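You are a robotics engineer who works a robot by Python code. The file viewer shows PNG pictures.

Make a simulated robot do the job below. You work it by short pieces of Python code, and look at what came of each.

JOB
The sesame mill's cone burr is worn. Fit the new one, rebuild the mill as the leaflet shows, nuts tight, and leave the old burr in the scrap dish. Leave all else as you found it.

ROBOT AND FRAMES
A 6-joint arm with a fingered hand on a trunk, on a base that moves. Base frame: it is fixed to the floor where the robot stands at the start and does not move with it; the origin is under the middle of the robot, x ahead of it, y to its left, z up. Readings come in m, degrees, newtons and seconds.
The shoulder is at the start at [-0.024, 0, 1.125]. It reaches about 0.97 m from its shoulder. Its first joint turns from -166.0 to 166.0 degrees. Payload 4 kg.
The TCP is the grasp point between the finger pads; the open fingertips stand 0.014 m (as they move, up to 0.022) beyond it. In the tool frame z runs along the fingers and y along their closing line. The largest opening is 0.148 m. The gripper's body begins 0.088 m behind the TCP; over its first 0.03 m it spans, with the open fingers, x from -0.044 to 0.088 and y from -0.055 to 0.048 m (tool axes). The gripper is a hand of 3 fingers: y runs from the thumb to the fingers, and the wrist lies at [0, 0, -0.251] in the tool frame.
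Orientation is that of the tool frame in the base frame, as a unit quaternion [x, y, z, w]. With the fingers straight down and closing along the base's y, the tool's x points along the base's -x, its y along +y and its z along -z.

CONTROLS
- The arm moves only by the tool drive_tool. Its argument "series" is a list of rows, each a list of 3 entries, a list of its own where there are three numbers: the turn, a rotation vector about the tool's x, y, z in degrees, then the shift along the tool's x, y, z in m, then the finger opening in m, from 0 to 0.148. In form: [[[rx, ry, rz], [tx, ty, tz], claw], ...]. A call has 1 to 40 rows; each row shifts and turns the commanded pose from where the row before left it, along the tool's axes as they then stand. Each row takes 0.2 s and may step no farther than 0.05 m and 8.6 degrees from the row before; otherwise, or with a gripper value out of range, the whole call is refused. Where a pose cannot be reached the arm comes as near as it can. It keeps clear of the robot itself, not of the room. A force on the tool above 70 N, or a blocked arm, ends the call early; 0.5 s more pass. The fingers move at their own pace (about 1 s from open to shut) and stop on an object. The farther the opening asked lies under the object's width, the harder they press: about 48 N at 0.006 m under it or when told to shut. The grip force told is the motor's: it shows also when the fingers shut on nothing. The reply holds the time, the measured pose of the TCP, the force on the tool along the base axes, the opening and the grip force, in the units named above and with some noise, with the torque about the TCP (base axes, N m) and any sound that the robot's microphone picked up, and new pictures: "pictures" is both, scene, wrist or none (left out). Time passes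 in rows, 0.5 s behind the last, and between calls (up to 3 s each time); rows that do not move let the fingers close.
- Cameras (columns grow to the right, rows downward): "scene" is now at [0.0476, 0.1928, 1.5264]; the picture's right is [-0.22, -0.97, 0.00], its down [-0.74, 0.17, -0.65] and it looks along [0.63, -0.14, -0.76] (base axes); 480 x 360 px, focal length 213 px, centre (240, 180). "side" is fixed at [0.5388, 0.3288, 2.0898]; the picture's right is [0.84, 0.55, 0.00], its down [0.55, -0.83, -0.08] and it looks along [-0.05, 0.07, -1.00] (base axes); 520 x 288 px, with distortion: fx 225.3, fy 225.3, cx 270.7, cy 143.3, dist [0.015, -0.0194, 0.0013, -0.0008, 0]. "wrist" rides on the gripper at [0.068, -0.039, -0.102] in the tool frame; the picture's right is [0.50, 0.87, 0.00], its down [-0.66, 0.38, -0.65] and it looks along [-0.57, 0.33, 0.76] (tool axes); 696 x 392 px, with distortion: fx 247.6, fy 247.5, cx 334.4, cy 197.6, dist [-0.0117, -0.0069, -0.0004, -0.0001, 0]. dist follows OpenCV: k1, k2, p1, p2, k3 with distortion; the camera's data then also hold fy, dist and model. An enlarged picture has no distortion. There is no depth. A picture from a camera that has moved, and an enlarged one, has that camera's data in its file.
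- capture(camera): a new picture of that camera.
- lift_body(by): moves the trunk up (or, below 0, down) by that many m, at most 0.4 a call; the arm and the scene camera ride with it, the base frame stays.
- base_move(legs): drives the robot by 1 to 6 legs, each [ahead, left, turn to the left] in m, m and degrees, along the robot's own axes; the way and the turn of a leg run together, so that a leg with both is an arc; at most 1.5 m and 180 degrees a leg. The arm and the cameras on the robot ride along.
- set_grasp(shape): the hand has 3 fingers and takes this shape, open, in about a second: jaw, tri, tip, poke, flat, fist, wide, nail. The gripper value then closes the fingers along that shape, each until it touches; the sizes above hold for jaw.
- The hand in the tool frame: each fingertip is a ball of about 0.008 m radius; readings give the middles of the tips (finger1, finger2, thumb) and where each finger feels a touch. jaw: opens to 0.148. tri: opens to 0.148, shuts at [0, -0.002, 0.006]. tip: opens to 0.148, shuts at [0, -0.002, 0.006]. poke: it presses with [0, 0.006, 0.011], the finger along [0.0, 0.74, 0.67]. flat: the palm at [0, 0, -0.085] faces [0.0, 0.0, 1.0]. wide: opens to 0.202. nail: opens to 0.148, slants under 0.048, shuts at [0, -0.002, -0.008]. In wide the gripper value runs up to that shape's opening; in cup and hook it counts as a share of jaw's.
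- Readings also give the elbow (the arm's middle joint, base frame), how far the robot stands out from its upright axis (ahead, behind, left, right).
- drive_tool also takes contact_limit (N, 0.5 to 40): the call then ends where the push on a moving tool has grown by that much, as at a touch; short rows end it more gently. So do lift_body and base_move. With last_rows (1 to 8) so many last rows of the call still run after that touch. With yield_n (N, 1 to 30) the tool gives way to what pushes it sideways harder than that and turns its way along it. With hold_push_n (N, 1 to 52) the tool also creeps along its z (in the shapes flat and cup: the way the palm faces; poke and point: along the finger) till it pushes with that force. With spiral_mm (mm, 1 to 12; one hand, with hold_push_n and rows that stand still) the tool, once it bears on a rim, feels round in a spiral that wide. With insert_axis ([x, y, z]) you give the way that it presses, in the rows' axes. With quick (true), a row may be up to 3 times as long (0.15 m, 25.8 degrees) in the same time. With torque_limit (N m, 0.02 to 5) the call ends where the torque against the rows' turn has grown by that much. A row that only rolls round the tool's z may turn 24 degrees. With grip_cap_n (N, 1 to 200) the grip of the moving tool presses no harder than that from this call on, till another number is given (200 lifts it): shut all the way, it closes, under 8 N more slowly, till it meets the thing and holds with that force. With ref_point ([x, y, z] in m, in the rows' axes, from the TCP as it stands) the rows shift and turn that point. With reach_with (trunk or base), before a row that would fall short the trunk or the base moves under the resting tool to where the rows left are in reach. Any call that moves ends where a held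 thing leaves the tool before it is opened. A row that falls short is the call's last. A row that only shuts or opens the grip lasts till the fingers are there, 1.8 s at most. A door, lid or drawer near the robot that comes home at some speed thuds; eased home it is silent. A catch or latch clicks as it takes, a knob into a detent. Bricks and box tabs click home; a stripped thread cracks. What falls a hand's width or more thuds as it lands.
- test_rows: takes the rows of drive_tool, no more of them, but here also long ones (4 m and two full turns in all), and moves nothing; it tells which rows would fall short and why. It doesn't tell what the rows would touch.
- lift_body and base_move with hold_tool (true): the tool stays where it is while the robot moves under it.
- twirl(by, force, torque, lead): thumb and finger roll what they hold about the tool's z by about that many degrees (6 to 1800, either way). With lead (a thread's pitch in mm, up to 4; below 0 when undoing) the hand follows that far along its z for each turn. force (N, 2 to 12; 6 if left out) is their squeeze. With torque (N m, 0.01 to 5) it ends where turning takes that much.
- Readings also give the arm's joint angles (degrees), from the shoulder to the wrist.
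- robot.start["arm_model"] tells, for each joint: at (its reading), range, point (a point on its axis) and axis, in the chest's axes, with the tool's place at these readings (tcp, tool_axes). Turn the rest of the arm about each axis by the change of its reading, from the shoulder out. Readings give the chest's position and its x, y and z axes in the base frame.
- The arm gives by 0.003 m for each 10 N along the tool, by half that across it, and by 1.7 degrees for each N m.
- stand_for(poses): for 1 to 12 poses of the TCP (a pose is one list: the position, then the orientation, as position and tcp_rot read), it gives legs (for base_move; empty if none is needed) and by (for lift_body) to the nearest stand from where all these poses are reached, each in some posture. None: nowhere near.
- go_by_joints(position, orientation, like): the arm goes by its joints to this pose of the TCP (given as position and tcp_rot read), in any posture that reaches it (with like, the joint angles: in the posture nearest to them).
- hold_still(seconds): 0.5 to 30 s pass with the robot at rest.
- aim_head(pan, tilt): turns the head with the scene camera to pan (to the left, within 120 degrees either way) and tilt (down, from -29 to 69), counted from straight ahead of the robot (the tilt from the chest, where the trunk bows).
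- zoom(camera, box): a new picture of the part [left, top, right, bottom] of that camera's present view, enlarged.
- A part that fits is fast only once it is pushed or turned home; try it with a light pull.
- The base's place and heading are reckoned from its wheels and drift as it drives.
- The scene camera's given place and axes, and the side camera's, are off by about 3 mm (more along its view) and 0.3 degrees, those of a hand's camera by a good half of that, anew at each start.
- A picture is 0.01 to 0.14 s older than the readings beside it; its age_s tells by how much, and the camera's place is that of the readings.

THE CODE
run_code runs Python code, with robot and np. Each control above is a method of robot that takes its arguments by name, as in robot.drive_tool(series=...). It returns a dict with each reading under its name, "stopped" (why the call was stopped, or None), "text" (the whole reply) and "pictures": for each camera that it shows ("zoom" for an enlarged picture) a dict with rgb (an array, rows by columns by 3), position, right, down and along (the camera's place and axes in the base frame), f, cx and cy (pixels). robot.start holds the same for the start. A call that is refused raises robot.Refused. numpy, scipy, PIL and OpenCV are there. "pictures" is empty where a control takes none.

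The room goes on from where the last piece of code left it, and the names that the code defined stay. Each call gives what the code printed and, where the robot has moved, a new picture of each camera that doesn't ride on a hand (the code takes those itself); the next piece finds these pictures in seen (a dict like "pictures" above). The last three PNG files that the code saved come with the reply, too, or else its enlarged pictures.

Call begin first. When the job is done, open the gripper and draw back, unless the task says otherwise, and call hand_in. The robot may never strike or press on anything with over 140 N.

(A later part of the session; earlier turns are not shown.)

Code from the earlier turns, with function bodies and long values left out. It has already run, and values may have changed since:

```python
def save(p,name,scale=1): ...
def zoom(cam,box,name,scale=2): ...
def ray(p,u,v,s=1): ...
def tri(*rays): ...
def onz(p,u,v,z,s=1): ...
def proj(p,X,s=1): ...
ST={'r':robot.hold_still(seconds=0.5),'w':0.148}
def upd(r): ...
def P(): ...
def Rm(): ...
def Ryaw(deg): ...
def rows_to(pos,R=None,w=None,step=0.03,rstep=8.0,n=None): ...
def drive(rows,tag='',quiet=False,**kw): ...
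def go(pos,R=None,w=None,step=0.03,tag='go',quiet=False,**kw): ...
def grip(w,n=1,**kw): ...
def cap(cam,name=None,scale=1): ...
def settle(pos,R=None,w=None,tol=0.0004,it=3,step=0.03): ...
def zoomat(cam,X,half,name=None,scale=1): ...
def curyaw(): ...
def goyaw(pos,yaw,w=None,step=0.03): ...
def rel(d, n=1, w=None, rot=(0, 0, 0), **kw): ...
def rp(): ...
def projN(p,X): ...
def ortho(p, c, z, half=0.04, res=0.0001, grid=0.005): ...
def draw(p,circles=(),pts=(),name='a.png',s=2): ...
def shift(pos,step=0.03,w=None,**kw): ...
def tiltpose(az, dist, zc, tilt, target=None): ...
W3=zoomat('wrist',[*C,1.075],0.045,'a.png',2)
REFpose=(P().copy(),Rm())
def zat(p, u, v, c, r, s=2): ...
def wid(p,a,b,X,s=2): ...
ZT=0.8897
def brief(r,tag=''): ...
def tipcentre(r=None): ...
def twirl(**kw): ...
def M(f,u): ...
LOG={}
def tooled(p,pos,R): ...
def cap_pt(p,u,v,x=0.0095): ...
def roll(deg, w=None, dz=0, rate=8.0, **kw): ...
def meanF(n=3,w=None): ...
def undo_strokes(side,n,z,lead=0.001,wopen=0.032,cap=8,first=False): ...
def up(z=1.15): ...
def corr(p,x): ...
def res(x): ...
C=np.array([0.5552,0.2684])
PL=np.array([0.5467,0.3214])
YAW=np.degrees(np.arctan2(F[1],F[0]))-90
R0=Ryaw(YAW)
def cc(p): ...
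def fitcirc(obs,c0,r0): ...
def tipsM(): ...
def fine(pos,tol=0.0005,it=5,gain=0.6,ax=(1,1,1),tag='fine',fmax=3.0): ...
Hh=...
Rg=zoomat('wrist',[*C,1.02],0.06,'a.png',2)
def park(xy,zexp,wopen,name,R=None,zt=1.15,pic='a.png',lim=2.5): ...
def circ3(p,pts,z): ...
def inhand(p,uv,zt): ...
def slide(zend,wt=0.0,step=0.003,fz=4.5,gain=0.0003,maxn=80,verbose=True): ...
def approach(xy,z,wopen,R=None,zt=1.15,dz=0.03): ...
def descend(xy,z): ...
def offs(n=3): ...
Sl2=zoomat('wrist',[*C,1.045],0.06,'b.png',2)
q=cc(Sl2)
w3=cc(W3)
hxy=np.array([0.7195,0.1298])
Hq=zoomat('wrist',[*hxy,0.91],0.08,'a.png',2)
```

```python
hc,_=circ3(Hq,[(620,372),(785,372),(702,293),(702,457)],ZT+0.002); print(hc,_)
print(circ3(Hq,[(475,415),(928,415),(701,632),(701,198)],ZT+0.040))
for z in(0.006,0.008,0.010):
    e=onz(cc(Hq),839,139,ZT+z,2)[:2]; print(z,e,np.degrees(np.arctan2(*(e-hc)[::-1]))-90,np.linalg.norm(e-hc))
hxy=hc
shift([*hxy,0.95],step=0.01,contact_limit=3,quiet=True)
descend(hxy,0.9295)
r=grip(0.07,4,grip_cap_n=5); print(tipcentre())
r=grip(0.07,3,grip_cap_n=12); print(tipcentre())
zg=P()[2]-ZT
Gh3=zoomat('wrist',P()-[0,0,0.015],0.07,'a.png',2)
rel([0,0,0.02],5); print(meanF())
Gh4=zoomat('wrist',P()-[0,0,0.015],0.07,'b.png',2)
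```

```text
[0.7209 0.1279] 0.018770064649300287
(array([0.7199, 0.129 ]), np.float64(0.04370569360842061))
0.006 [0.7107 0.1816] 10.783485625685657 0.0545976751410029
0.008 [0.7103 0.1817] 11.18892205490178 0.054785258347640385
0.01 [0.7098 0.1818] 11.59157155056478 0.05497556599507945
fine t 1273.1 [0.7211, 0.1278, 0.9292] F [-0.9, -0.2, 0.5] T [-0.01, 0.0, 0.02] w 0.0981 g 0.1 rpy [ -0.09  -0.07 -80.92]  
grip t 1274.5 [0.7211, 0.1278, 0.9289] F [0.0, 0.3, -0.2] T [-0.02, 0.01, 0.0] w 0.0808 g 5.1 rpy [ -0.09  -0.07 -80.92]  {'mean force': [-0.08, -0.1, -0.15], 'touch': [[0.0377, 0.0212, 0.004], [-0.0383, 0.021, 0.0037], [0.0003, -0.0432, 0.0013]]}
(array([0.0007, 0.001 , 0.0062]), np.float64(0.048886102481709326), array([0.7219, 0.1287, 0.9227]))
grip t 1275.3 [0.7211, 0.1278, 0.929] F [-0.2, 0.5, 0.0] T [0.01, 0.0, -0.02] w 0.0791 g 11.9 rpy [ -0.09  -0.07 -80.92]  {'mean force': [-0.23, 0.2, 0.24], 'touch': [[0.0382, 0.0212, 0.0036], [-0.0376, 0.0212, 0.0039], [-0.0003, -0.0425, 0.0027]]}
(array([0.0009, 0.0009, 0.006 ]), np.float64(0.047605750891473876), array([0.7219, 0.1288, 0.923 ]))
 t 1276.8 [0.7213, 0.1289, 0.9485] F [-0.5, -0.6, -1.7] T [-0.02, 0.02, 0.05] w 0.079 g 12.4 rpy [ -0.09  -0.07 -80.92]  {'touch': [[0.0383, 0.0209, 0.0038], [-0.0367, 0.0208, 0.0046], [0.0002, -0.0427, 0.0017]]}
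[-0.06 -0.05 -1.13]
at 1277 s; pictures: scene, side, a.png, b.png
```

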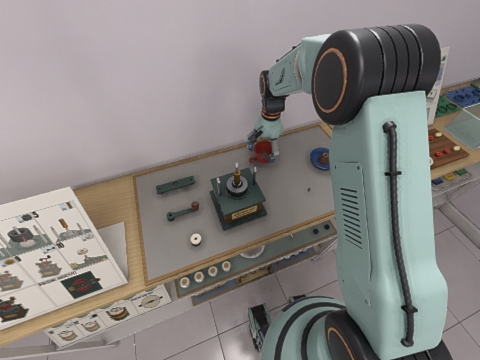

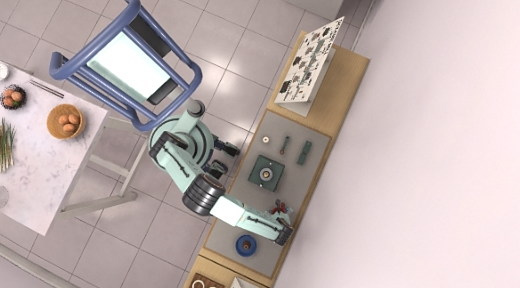

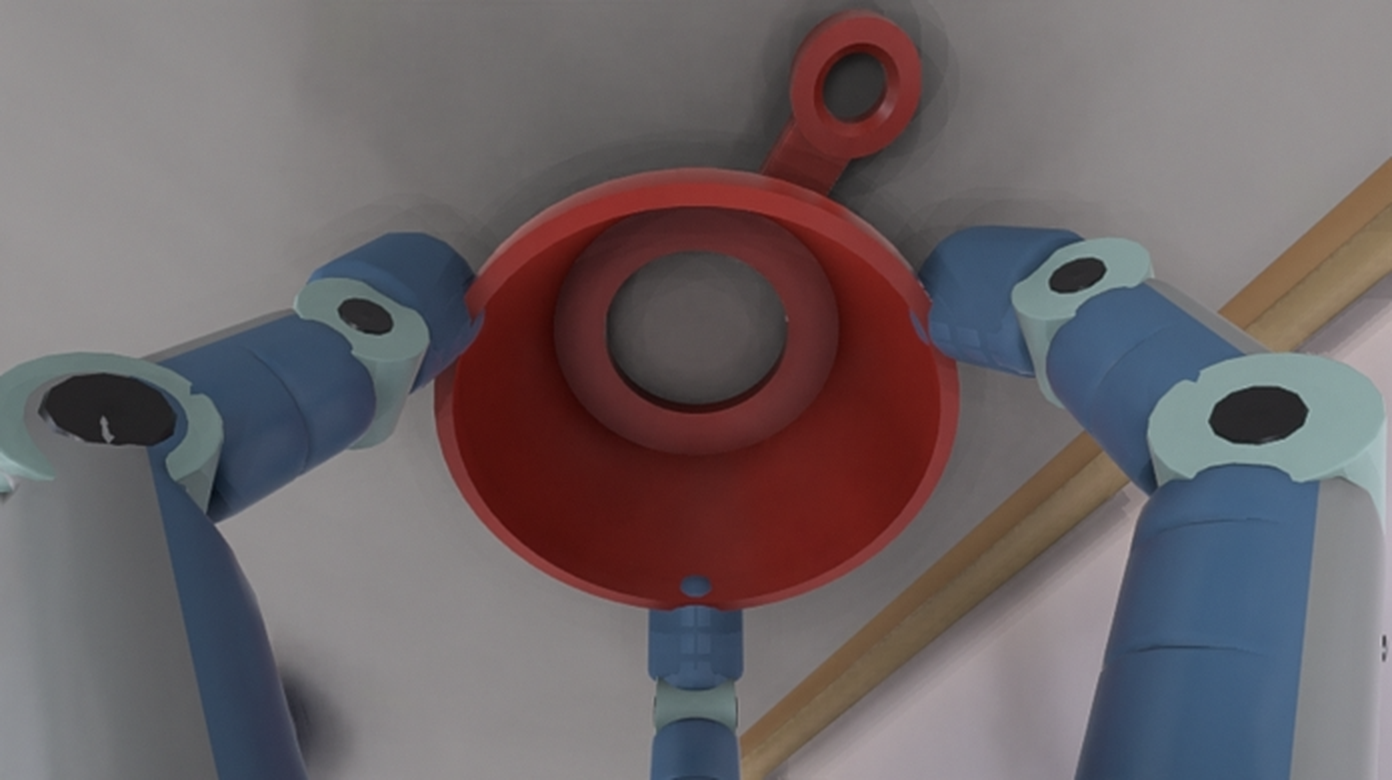

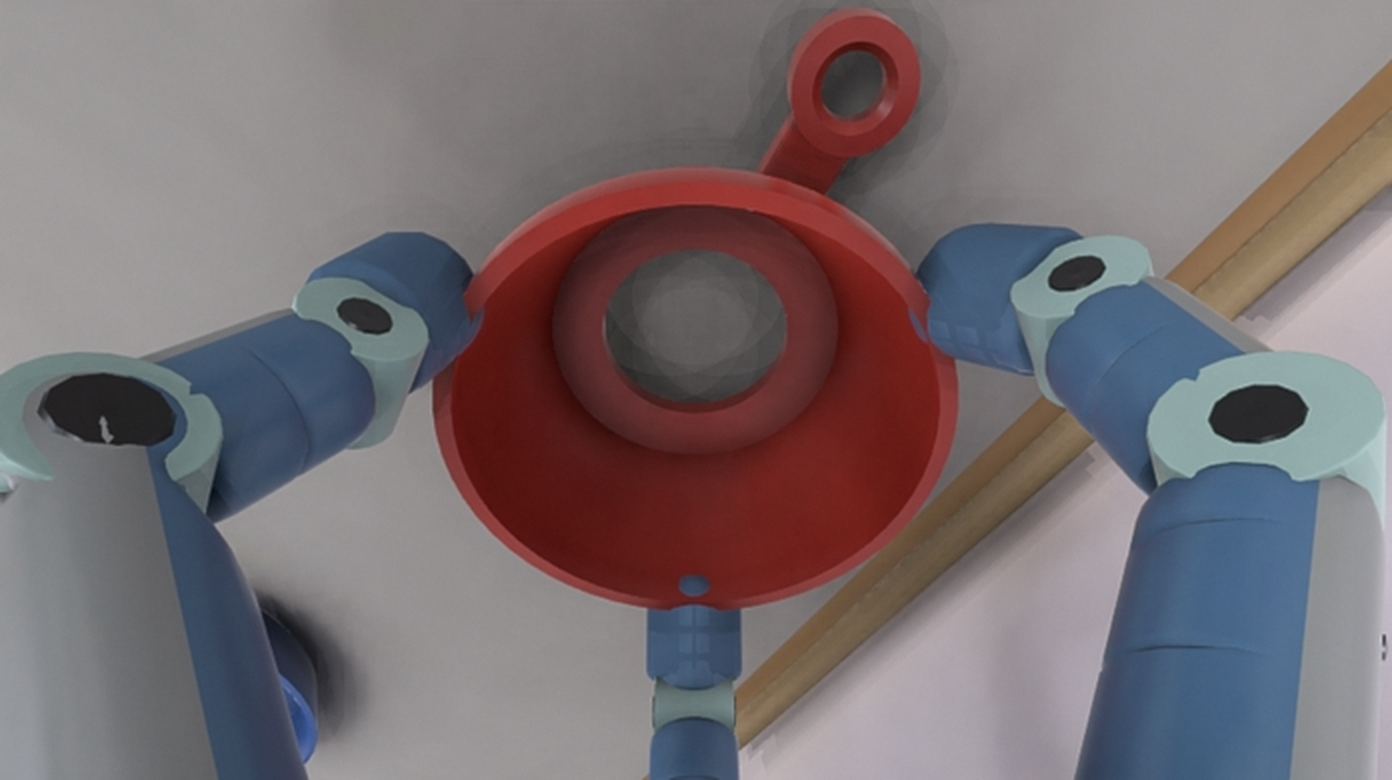

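```python
def hand_circ(p,pts,zt):
    X=np.array([inhand(p,uv,zt)[:2] for uv in pts]); A=np.c_[2*X,np.ones(len(X))]; s=np.linalg.lstsq(A,(X**2).sum(1),rcond=None)[0]
    return s[:2],np.sqrt(s[2]+s[:2]@s[:2])
c_new=hand_circ(Gh4,[(604,327),(788,327),(696,249),(696,413)],zg-0.002); e_new=inhand(Gh4,(854,82),zg-0.007)
c_old=hand_circ(Hh,[(594,324),(778,324),(686,247),(686,409)],zg-0.003); e_old=inhand(Hh,(846,78),zg-0.008)
print(c_new,e_new,c_old,e_old)
for c_,e_ in((c_new,e_new),(c_old,e_old)): print(np.degrees(np.arctan2(*(e_[:2]-c_[0])[::-1])))
shift([*P()[:2],1.165],step=0.025,quiet=True)
off=R0.apply([*c_new[0],0])[:2]; TB=C-off; print(off)
go([*TB,1.165],Ryaw(YAW-0.5),step=0.025)
shift([*TB,1.115],step=0.01,contact_limit=3); fine([*TB,1.1075],it=6)
Hi=zoomat('wrist',P()-[0,0,0.025],0.07,'a.png',2)
Hi2=zoomat('scene',[*C,1.07],0.06,'b.png',2)
```

```text
(array([0.0003, 0.0005]), np.float64(0.019031244676835788)) [ 0.0554 -0.002   0.0323] (array([ 0.0004, -0.0019]), np.float64(0.01869490710094535)) [ 0.0554 -0.0038  0.0313]
-2.6238099491642357
-1.9166228255312092
[0.0004 0.0004]
go t 1281.9 [0.5549, 0.2663, 1.1633] F [-0.4, -0.2, -1.2] T [0.03, 0.01, -0.02] w 0.079 g 11.2 rpy [  0.34   0.14 -81.56]  {'touch': [[0.0377, 0.0206, 0.0042], [-0.0379, 0.0199, 0.0046], [0.0002, -0.0429, 0.0011]]}
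 t 1284.2 [0.5544, 0.2699, 1.1148] F [-0.4, 0.3, -1.0] T [0.0, 0.01, -0.03] w 0.0791 g 11.9 rpy [  0.19   0.31 -81.4 ]  {'touch': [[0.0377, 0.0203, 0.0036], [-0.0367, 0.0208, 0.0036], [-0.0004, -0.0431, 0.0014]]}
fine t 1287.5 [0.556, 0.2663, 1.1069] F [0.0, -0.5, -1.1] T [0.01, 0.0, 0.01] w 0.0794 g 12.5 rpy [  0.19   0.31 -81.4 ]  {'touch': [[0.0379, 0.0199, 0.0037], [-0.0374, 0.0192, 0.0039], [0.0001, -0.0441, 0.0013]]}
at 1288 s; pictures: scene, side, a.png, b.png
```

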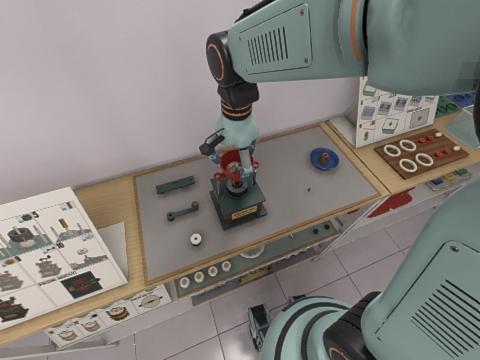

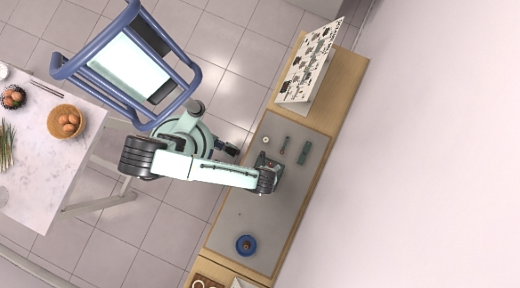

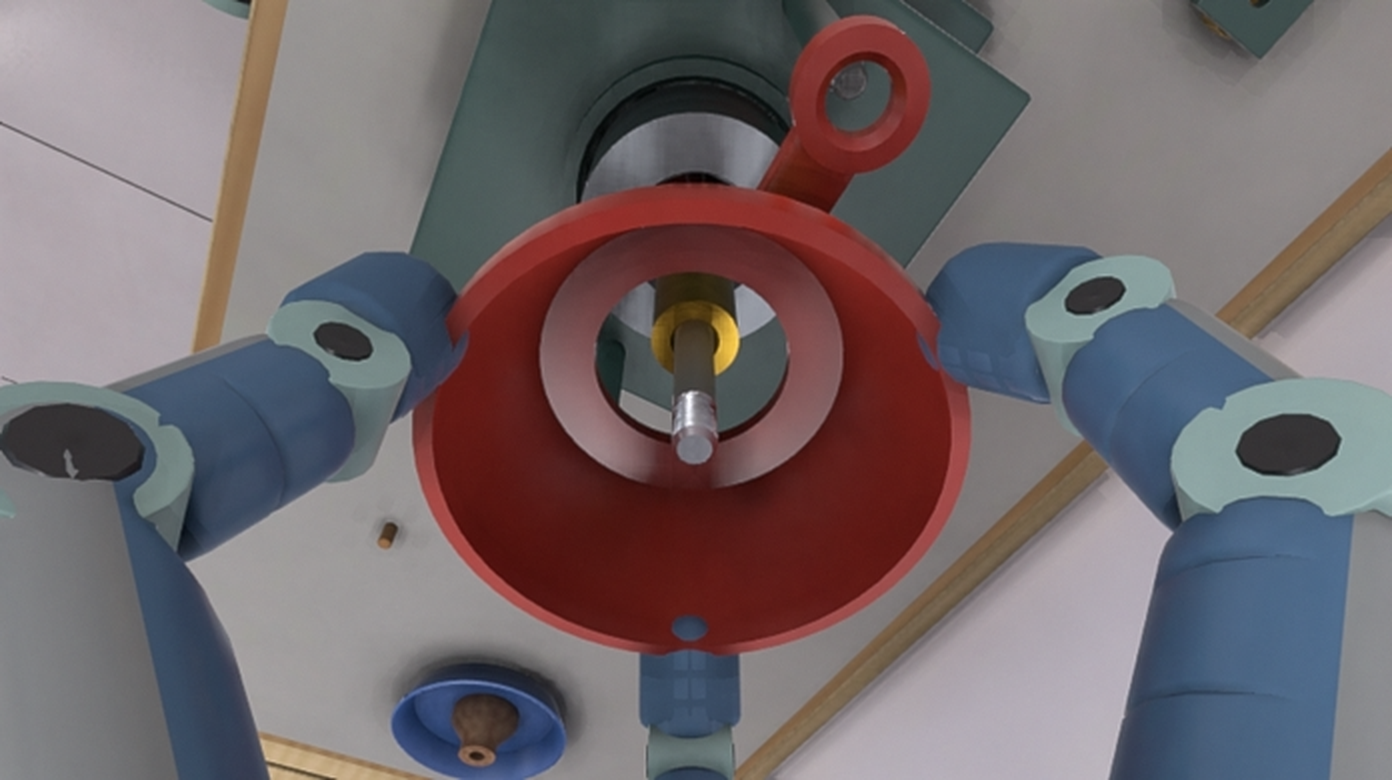

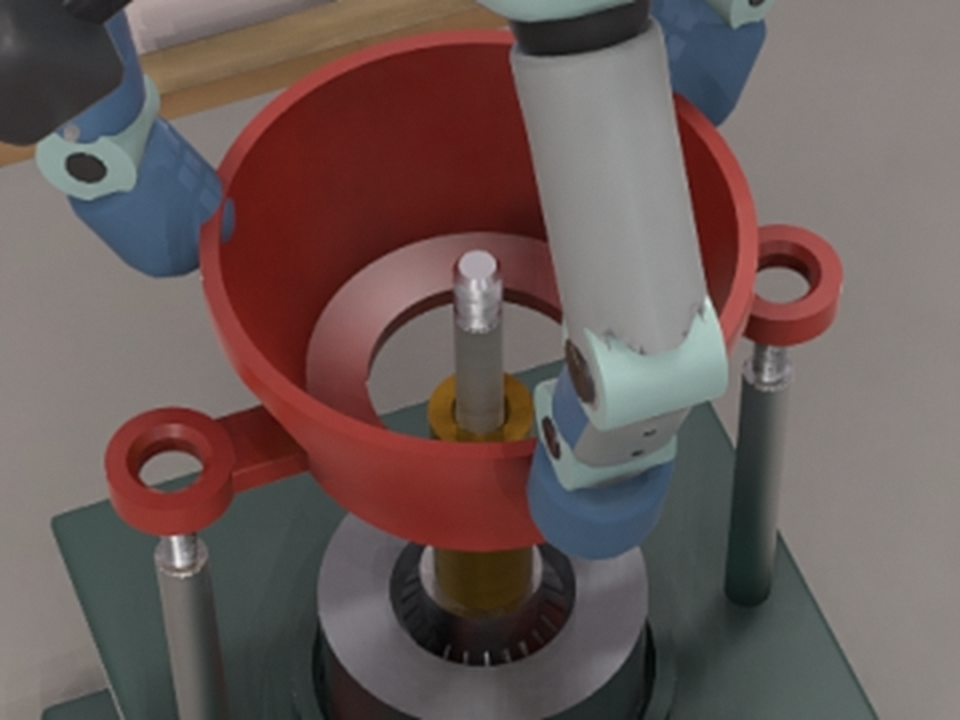

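```python
import inspect
print(P(),curyaw(),ST)
print(LOG.keys())
r=robot.hold_still(seconds=0.6); print(r['text'])
```

```text
[0.556  0.2663 1.1069] -81.40098482302417 {'r': {'stopped': None, 'text': "clock: 1287.5\nposition: [0.556, 0.2663, 1.1069]\ntcp_rot: [0.652, 0.758, 0.003, -0.001]\ncontact_force: [0.0, -0.5, -1.1]\nft_torque: [0.01, 0.0, 0.01]\ngripper_width: 0.0794\ngrip_force: 12.5\nshape: tip\nfingertips: [[0.0411, 0.0228, 0.0053], [-0.0409, 0.0212, 0.0063], [0.0002, -0.048, 0.0061]]\ntouch: [[0.0379, 0.0199, 0.0037], [-0.0374, 0.0192, 0.0039], [0.0001, -0.0441, 0.0013]]\njoint angles: [-19.0, 3.0, 0.0, 107.8, -2.5, 61.7, 11.5]\nelbow: [0.2523, 0.1553, 1.4865]\njoints allow a turn about the tool's z of: [160.0, -180.0]\ntrunk travel left (down, up): [-0.275, 0.042]\nrobot x, y, heading: [0.1737, 0.1388, 0.2]\nstands out: [0.438, 0.278, 0.347, 0.26]\nchest position: [0.1173, 0.1385, 1.1299]\nchest axes: [[0.9912, 0.0008, -0.1323], [-0.0008, 1.0, 0.0], [0.1323, 0.0001, 0.9912]]\nhead pan, tilt: [-12.0, 55.1]", 'clock': 1287.5, 'position': [0.556, 0.2663, 1.1069], 'tcp_rot': [0.652, 0.758, 0.003, -0.001], 'contact_force': [0.0, -0.5, -1.1], 'ft_torque': [0.01, 0.0, 0.01], 'gripper_width': 0.0794, 'grip_force': 12.5, 'shape': 'tip', 'fingertips': [[0.0411, 0.0228, 0.0053], [-0.0409, 0.0212, 0.0063], [0.0002, -0.048, 0.0061]], 'touch': [[0.0379, 0.0199, 0.0037], [-0.0374, 0.0192, 0.0039], [0.0001, -0.0441, 0.0013]], 'joint angles': [-19.0, 3.0, 0.0, 107.8, -2.5, 61.7, 11.5], 'elbow': [0.2523, 0.1553, 1.4865], "joints allow a turn about the tool's z of": [160.0, -180.0], 'trunk travel left (down, up)': [-0.275, 0.042], 'robot x, y, heading': [0.1737, 0.1388, 0.2], 'stands out': [0.438, 0.278, 0.347, 0.26], 'chest position': [0.1173, 0.1385, 1.1299], 'chest axes':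 [[0.9912, 0.0008, -0.1323], [-0.0008, 1.0, 0.0], [0.1323, 0.0001, 0.9912]], 'head pan, tilt': [-12.0, 55.1], 'pictures': {}}, 'w': 0.07}
dict_keys(['black', 'washer_grasp', 'washer', 'crank_grasp', 'crank', 'nutR', 'nutR_pic', 'nutL', 'nutL_pic', 'bridge_grasp', 'bridge', 'bridge_pic', 'hopper_grasp', 'hopper', 'hopper_pic', 'sleeve_grasp', 'sleeve', 'sleeve_pic', 'ring_grasp', 'ring', 'ring_pic', 'old_grasp'])
clock: 1288.1
position: [0.5561, 0.2664, 1.1069]
tcp_rot: [0.652, 0.758, 0.003, -0.001]
contact_force: [0.9, 0.8, -1.7]
mean force: [-0.05, 0.0, -1.2]
ft_torque: [-0.04, 0.03, 0.01]
gripper_width: 0.0795
grip_force: 12.0
shape: tip
fingertips: [[0.0411, 0.0228, 0.0053], [-0.0409, 0.0212, 0.0063], [0.0002, -0.048, 0.0061]]
touch: [[0.0377, 0.0197, 0.0043], [-0.0374, 0.0187, 0.0043], [-0.0001, -0.0442, 0.0004]]
joint angles: [-19.0, 3.0, 0.0, 107.8, -2.5, 61.7, 11.5]
elbow: [0.2523, 0.1553, 1.4865]
trunk travel left (down, up): [-0.275, 0.042]
robot x, y, heading: [0.1737, 0.1388, 0.2]
stands out: [0.438, 0.278, 0.347, 0.26]
chest position: [0.1173, 0.1385, 1.1299]
chest axes: [[0.9912, 0.0008, -0.1323], [-0.0008, 1.0, 0.0], [0.1323, 0.0001, 0.9912]]
head pan, tilt: [-12.0, 55.1]
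at 1288 s; pictures: scene, side
```

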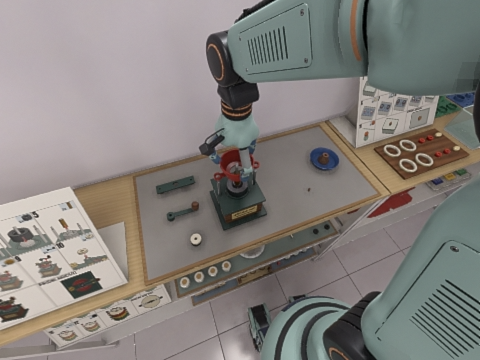

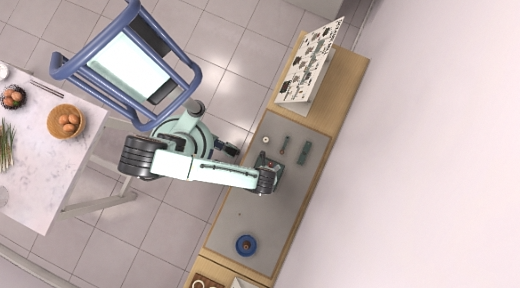

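```python
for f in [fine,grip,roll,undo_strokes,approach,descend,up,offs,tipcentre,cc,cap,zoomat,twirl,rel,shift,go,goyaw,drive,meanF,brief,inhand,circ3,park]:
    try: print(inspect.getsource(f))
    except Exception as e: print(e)
print(TB,zg)
fine([TB[0],TB[1],P()[2]])
p=cap('wrist','a.png',2)
zoomat('scene',[C[0],C[1],1.05],35,'b.png',2)
```

```text
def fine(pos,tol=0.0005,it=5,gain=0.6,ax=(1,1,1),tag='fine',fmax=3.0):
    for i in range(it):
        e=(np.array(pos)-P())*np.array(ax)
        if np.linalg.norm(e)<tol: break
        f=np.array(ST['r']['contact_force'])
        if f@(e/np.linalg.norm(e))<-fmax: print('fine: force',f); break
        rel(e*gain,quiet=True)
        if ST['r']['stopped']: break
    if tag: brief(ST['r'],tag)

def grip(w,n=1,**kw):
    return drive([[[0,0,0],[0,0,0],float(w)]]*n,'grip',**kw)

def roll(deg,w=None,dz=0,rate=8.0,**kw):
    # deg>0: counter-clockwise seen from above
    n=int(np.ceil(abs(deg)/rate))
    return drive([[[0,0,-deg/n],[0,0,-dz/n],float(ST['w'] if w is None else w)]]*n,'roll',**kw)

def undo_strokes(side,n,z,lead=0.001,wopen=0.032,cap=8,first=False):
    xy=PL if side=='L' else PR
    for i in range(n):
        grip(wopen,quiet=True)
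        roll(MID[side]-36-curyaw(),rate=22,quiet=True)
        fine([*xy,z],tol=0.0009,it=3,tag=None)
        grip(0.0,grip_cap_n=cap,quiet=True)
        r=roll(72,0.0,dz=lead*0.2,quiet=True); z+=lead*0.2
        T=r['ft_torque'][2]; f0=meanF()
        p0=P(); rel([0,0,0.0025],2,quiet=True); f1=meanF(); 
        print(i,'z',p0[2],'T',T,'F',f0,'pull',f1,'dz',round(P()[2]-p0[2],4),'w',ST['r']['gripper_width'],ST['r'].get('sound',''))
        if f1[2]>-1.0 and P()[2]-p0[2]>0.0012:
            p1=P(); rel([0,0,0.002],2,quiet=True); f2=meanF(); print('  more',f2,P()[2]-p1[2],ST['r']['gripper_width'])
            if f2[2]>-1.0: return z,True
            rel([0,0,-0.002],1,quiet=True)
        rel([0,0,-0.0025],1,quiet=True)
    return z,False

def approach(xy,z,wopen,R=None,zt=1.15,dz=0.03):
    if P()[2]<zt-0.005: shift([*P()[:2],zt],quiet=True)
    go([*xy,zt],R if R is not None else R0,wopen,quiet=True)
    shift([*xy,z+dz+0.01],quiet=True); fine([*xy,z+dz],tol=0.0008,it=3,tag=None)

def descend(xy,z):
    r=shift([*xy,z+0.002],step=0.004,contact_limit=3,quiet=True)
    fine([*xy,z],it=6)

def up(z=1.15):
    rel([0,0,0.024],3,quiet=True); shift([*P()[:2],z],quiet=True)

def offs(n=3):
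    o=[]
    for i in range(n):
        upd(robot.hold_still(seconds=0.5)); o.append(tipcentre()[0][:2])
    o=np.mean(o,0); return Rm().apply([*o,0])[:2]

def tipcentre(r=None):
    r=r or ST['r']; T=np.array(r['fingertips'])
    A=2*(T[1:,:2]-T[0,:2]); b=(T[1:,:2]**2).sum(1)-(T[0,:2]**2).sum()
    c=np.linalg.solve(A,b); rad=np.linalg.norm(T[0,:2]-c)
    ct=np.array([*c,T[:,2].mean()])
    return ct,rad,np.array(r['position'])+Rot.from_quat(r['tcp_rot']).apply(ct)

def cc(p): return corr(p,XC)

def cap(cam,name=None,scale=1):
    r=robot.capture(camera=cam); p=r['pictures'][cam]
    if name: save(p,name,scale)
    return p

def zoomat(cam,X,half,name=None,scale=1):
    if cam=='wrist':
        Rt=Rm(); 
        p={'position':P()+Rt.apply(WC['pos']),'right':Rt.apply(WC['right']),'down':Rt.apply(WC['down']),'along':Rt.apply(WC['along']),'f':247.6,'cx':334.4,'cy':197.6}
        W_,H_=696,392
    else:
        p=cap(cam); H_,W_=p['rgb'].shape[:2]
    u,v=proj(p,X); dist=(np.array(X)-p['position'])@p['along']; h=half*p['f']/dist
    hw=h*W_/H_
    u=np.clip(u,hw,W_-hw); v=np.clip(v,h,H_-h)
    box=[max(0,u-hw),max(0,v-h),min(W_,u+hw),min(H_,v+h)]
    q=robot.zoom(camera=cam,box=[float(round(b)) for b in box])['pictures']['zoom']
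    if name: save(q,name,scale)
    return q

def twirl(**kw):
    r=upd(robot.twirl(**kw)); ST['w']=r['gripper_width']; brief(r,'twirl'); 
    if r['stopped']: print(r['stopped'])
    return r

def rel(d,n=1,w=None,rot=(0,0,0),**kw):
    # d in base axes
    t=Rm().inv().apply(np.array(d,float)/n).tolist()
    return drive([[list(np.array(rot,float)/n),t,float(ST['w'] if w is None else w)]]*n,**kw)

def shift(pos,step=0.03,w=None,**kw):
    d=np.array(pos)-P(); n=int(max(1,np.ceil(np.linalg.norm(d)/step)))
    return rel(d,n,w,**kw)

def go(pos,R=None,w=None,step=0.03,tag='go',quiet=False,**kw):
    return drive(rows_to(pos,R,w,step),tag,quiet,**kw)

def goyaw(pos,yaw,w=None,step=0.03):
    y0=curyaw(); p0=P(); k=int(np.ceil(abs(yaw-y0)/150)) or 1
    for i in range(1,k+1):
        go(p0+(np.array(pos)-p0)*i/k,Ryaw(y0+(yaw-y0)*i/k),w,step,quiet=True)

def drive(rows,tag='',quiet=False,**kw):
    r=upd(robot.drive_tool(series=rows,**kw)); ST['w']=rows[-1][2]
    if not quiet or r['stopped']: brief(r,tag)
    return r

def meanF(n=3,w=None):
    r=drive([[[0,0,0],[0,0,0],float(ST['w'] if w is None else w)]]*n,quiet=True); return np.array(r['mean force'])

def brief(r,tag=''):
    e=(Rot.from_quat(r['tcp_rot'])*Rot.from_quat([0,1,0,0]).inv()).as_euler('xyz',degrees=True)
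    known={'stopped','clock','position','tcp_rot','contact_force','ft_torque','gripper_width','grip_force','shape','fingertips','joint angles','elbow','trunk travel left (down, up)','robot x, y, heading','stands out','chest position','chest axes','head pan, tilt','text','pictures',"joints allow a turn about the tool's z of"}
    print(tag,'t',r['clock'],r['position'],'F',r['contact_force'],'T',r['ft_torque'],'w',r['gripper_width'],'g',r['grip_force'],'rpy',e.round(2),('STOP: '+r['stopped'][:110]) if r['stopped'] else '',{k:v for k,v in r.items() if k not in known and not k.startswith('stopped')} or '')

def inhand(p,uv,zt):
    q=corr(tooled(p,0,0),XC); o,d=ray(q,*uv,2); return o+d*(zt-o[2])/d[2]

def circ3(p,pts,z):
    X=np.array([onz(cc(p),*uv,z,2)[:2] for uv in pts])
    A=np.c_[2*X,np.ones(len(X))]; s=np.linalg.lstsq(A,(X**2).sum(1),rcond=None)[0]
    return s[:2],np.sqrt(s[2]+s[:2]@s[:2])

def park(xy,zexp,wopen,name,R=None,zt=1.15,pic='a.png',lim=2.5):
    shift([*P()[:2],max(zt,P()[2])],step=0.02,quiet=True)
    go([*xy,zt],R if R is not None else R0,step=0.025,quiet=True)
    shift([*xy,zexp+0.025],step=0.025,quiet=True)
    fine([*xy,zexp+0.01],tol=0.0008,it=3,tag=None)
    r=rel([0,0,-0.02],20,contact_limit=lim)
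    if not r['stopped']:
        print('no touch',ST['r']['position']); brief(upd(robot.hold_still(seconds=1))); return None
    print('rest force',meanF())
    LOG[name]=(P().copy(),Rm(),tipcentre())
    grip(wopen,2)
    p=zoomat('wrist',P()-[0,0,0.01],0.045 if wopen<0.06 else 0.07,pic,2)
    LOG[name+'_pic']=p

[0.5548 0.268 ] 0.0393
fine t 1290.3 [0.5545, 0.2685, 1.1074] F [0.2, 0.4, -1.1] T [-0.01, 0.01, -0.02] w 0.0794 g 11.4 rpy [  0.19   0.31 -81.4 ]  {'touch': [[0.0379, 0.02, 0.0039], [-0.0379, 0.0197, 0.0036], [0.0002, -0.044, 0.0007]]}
at 1290 s; pictures: scene, side, a.png, b.png
```

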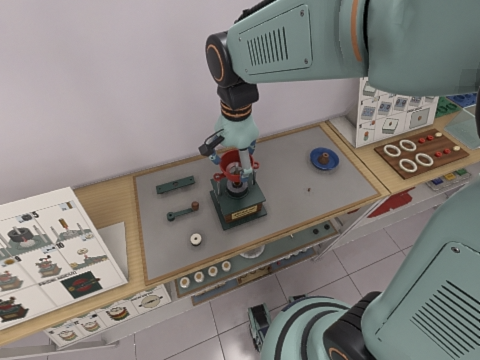

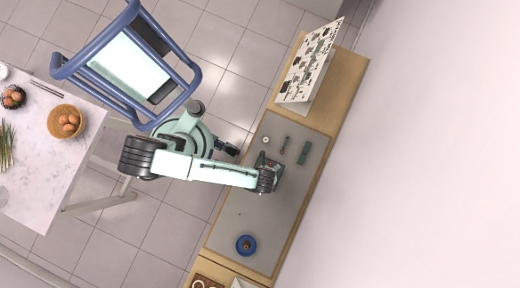

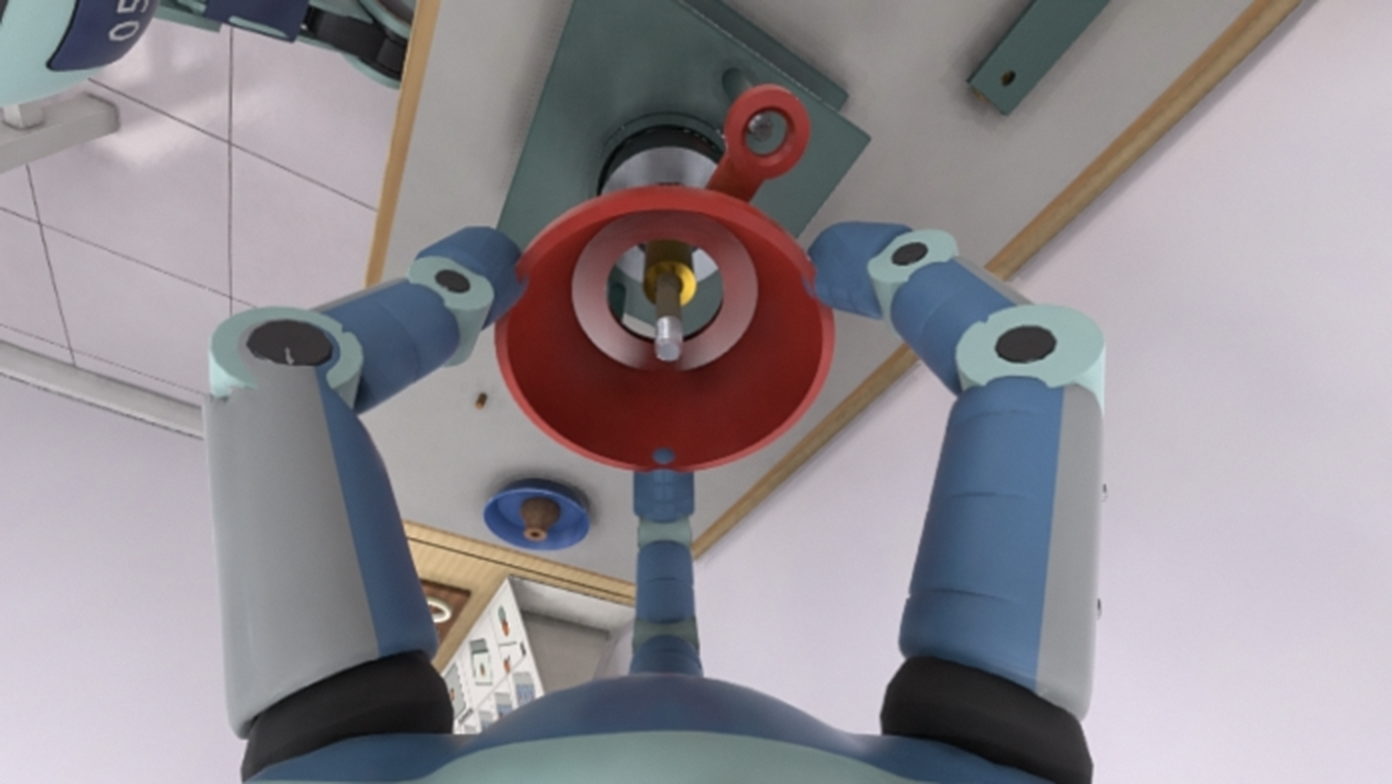

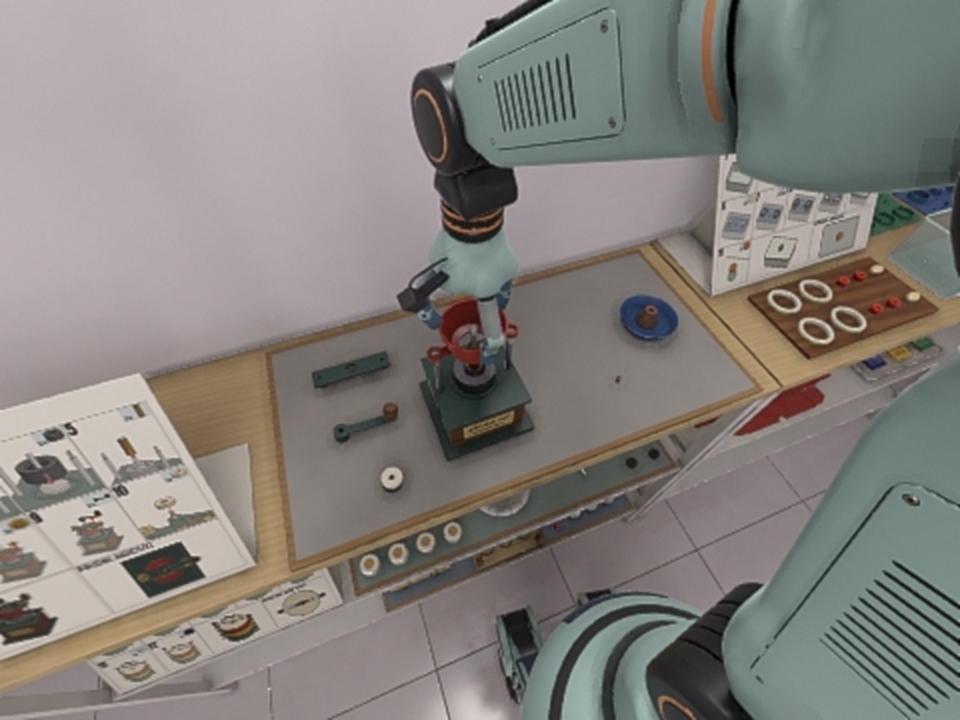

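```python
c=slide(1.094,wt=1.2,step=0.002,fz=3.0)
zoomat('wrist',[PL[0],PL[1],1.06],0.03,'a.png',2)
zoomat('scene',[C[0],C[1],1.06],0.06,'b.png',2)
```

```text
[0.5535, 0.2675, 1.1052] [ 0.04 -0.05 -1.23] 
[0.5544, 0.2672, 1.1029] [-0.11 -0.02 -0.96] 
[0.5538, 0.2672, 1.1007] [-0.14  0.25 -1.08] 
[0.555, 0.2679, 1.0993] [-0.01  0.02 -1.2 ] 
[0.5544, 0.268, 1.0963] [ 0.24 -0.1  -1.09] 
[0.5538, 0.2679, 1.0939] [-0.02 -0.41 -1.36] 
reached [0.5538 0.2679 1.0939]
at 1297 s; pictures: scene, side, a.png, b.png
```

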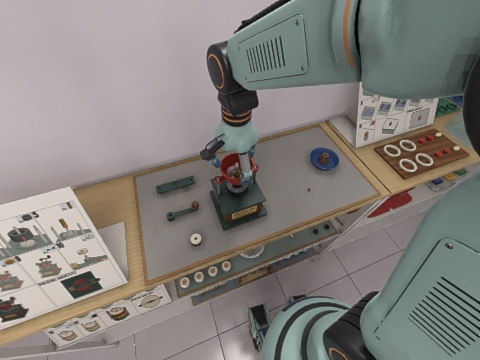

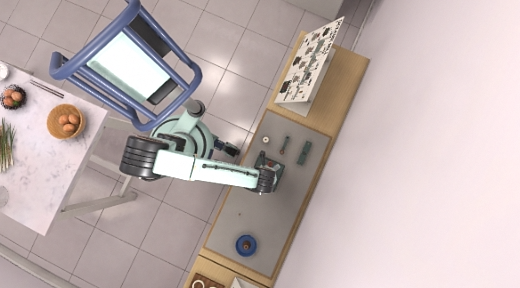

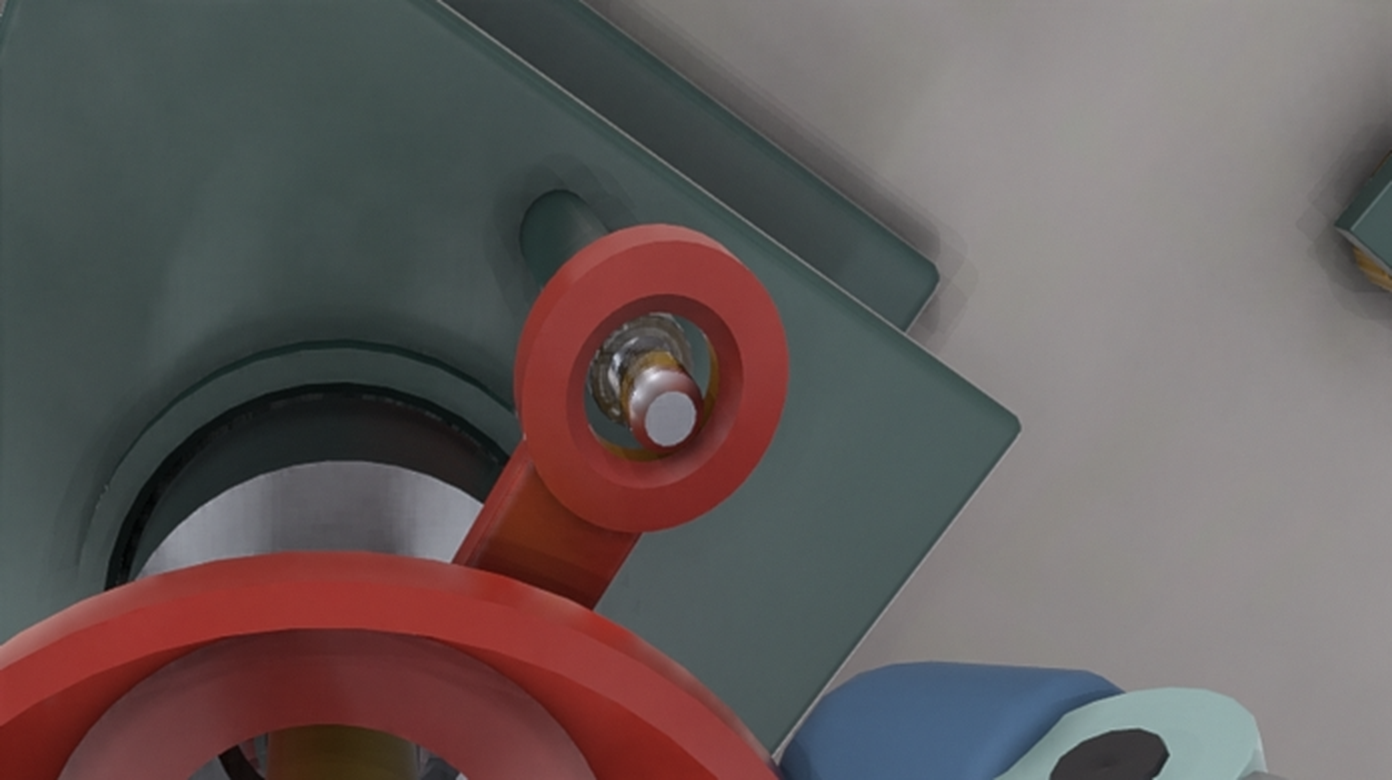

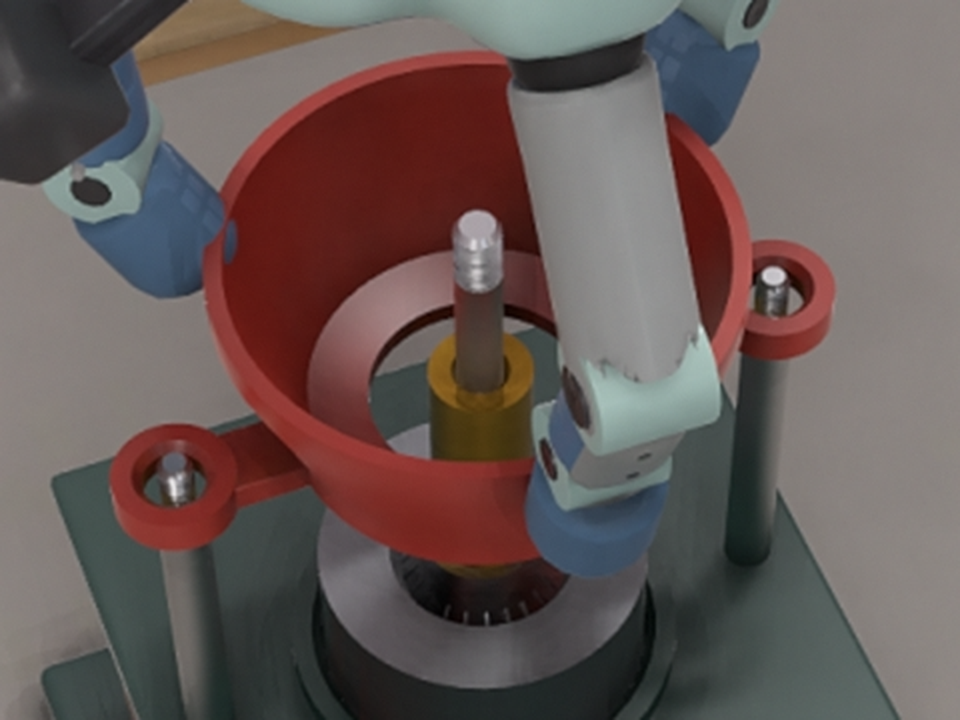

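```python
c=slide(1.043,wt=1.2,step=0.003,fz=3.0)
zoomat('wrist',[C[0],C[1],1.02],0.07,'a.png',2)
zoomat('scene',[C[0],C[1],1.03],0.06,'b.png',2)
print(LOG['hopper_grasp'])
```

```text
[0.5542, 0.2676, 1.0918] [-0.05 -0.14 -1.54] 
[0.5544, 0.268, 1.0881] [ 0.13 -0.11 -0.98] 
[0.5542, 0.2666, 1.0861] [-0.11  0.28 -0.88] 
[0.554, 0.2683, 1.0834] [ 1.54 -0.42 -0.74] 
[0.5539, 0.2675, 1.0783] [ 0.79 -0.11 -1.16] 
[0.5544, 0.2676, 1.0772] [ 0.7  -0.29 -1.55] 
[0.5548, 0.2684, 1.0737] [ 0.16  0.12 -1.12] 
[0.5547, 0.2687, 1.0706] [-0.02  0.11 -1.51] 
[0.5542, 0.2676, 1.0669] [-0.31 -0.04 -1.15] 
[0.5541, 0.2702, 1.0657] [-0.1   0.05 -1.46] 
[0.5533, 0.2683, 1.0615] [ 0.41 -0.31 -0.96] 
[0.5541, 0.2689, 1.0595] [ 0.07  0.05 -1.46] 
[0.5545, 0.268, 1.056] [-0.01  0.03 -1.36] 
[0.5542, 0.2668, 1.0523] [ 1.11 -0.18 -0.66] 
[0.5542, 0.2677, 1.0473] [ 0.29 -0.25 -1.23] 
[0.5557, 0.2684, 1.0479] [-0.11  0.14 -0.97] 
[0.5546, 0.2681, 1.044] [0.41 0.53 1.14] 
[0.5554, 0.269, 1.0425] [ 0.19 -0.01  1.25] 
reached [0.5554 0.269  1.0425]
(array([0.5557, 0.2679, 1.047 ]), Rotation.from_matrix(array([[-0.1523,  0.9883,  0.0004],
                            [ 0.9883,  0.1523, -0.0056],
                            [-0.0056, -0.0004, -1.    ]])), (array([ 0.0004, -0.0038,  0.0057]), np.float64(0.04750886762307297), array([0.5519, 0.2677, 1.0413])))
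at 1314 s; pictures: scene, side, a.png, b.png
```

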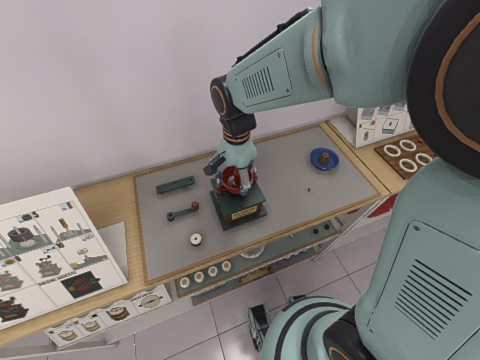

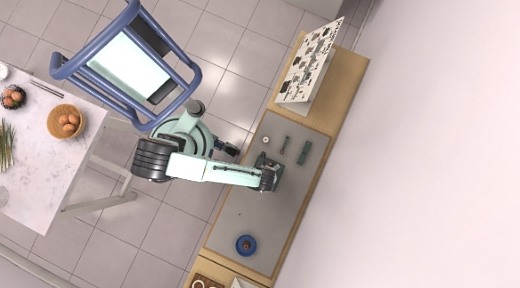

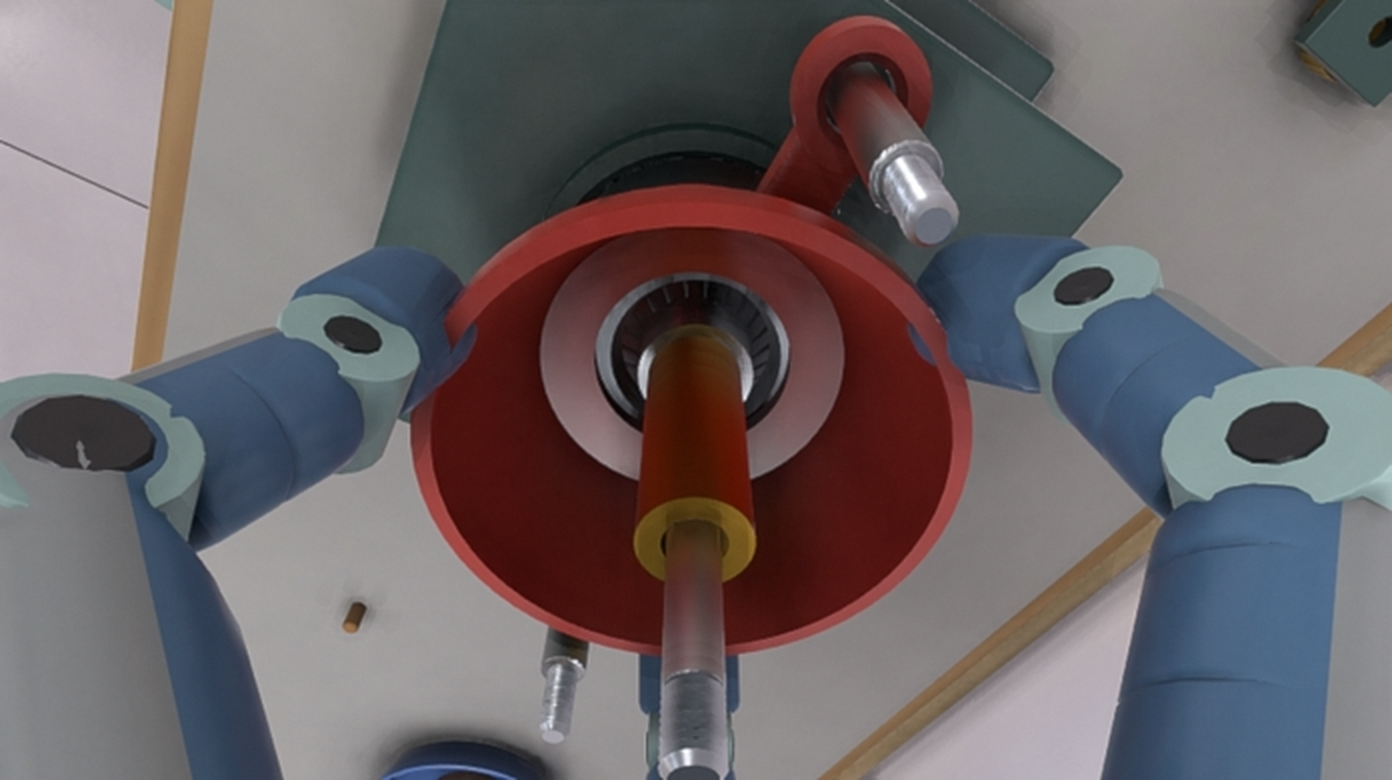

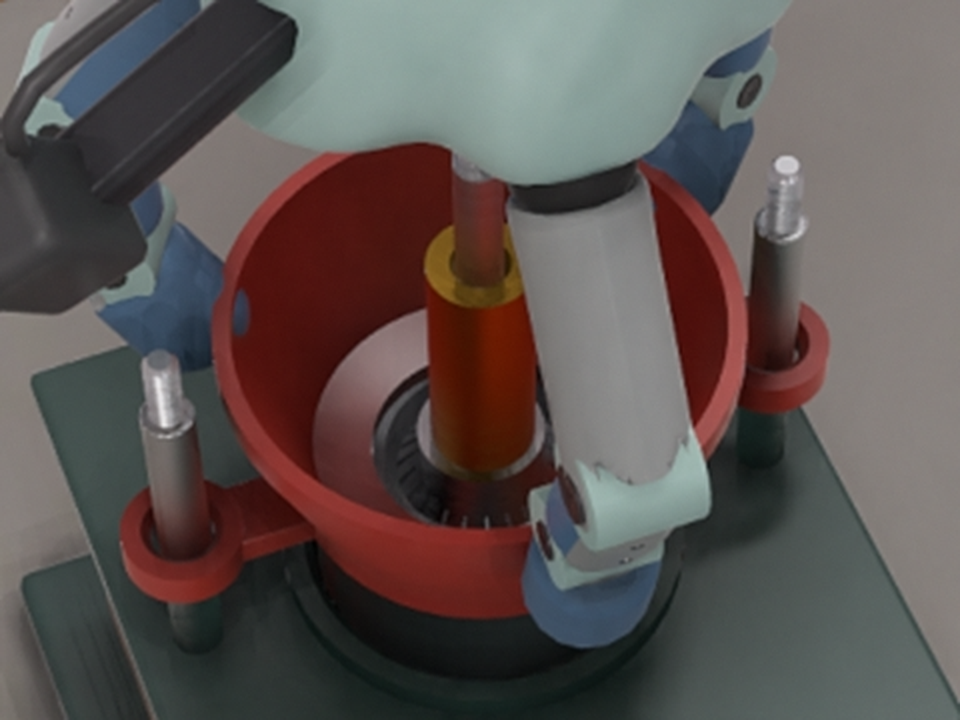

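```python
print(meanF())
grip(0.104,2)
print(meanF())
r=rel([0,0,0.03],6,contact_limit=3)
shift([*P()[:2],1.15])
p=cap('wrist','a.png',2); php=p
zoomat('scene',[C[0],C[1],1.03],0.07,'b.png',2)
```

```text
[-0.37  0.16  1.24]
grip t 1315.8 [0.555, 0.2687, 1.0422] F [-0.9, 0.2, -1.1] T [0.02, -0.01, 0.03] w 0.1037 g 0.0 rpy [  0.19   0.31 -81.49]  {'mean force': [0.08, 0.21, 0.3]}
[ 0.05 -0.56 -0.09]
 t 1318.1 [0.5546, 0.2687, 1.0735] F [0.1, -0.9, 0.7] T [0.02, 0.06, -0.03] w 0.1036 g 0.2 rpy [  0.19   0.31 -81.49]  
 t 1319.2 [0.5559, 0.2691, 1.1488] F [0.9, 0.4, 0.1] T [0.0, -0.05, -0.01] w 0.1036 g 0.0 rpy [  0.35   0.3  -81.49]
at 1319 s; pictures: scene, side, a.png, b.png
```

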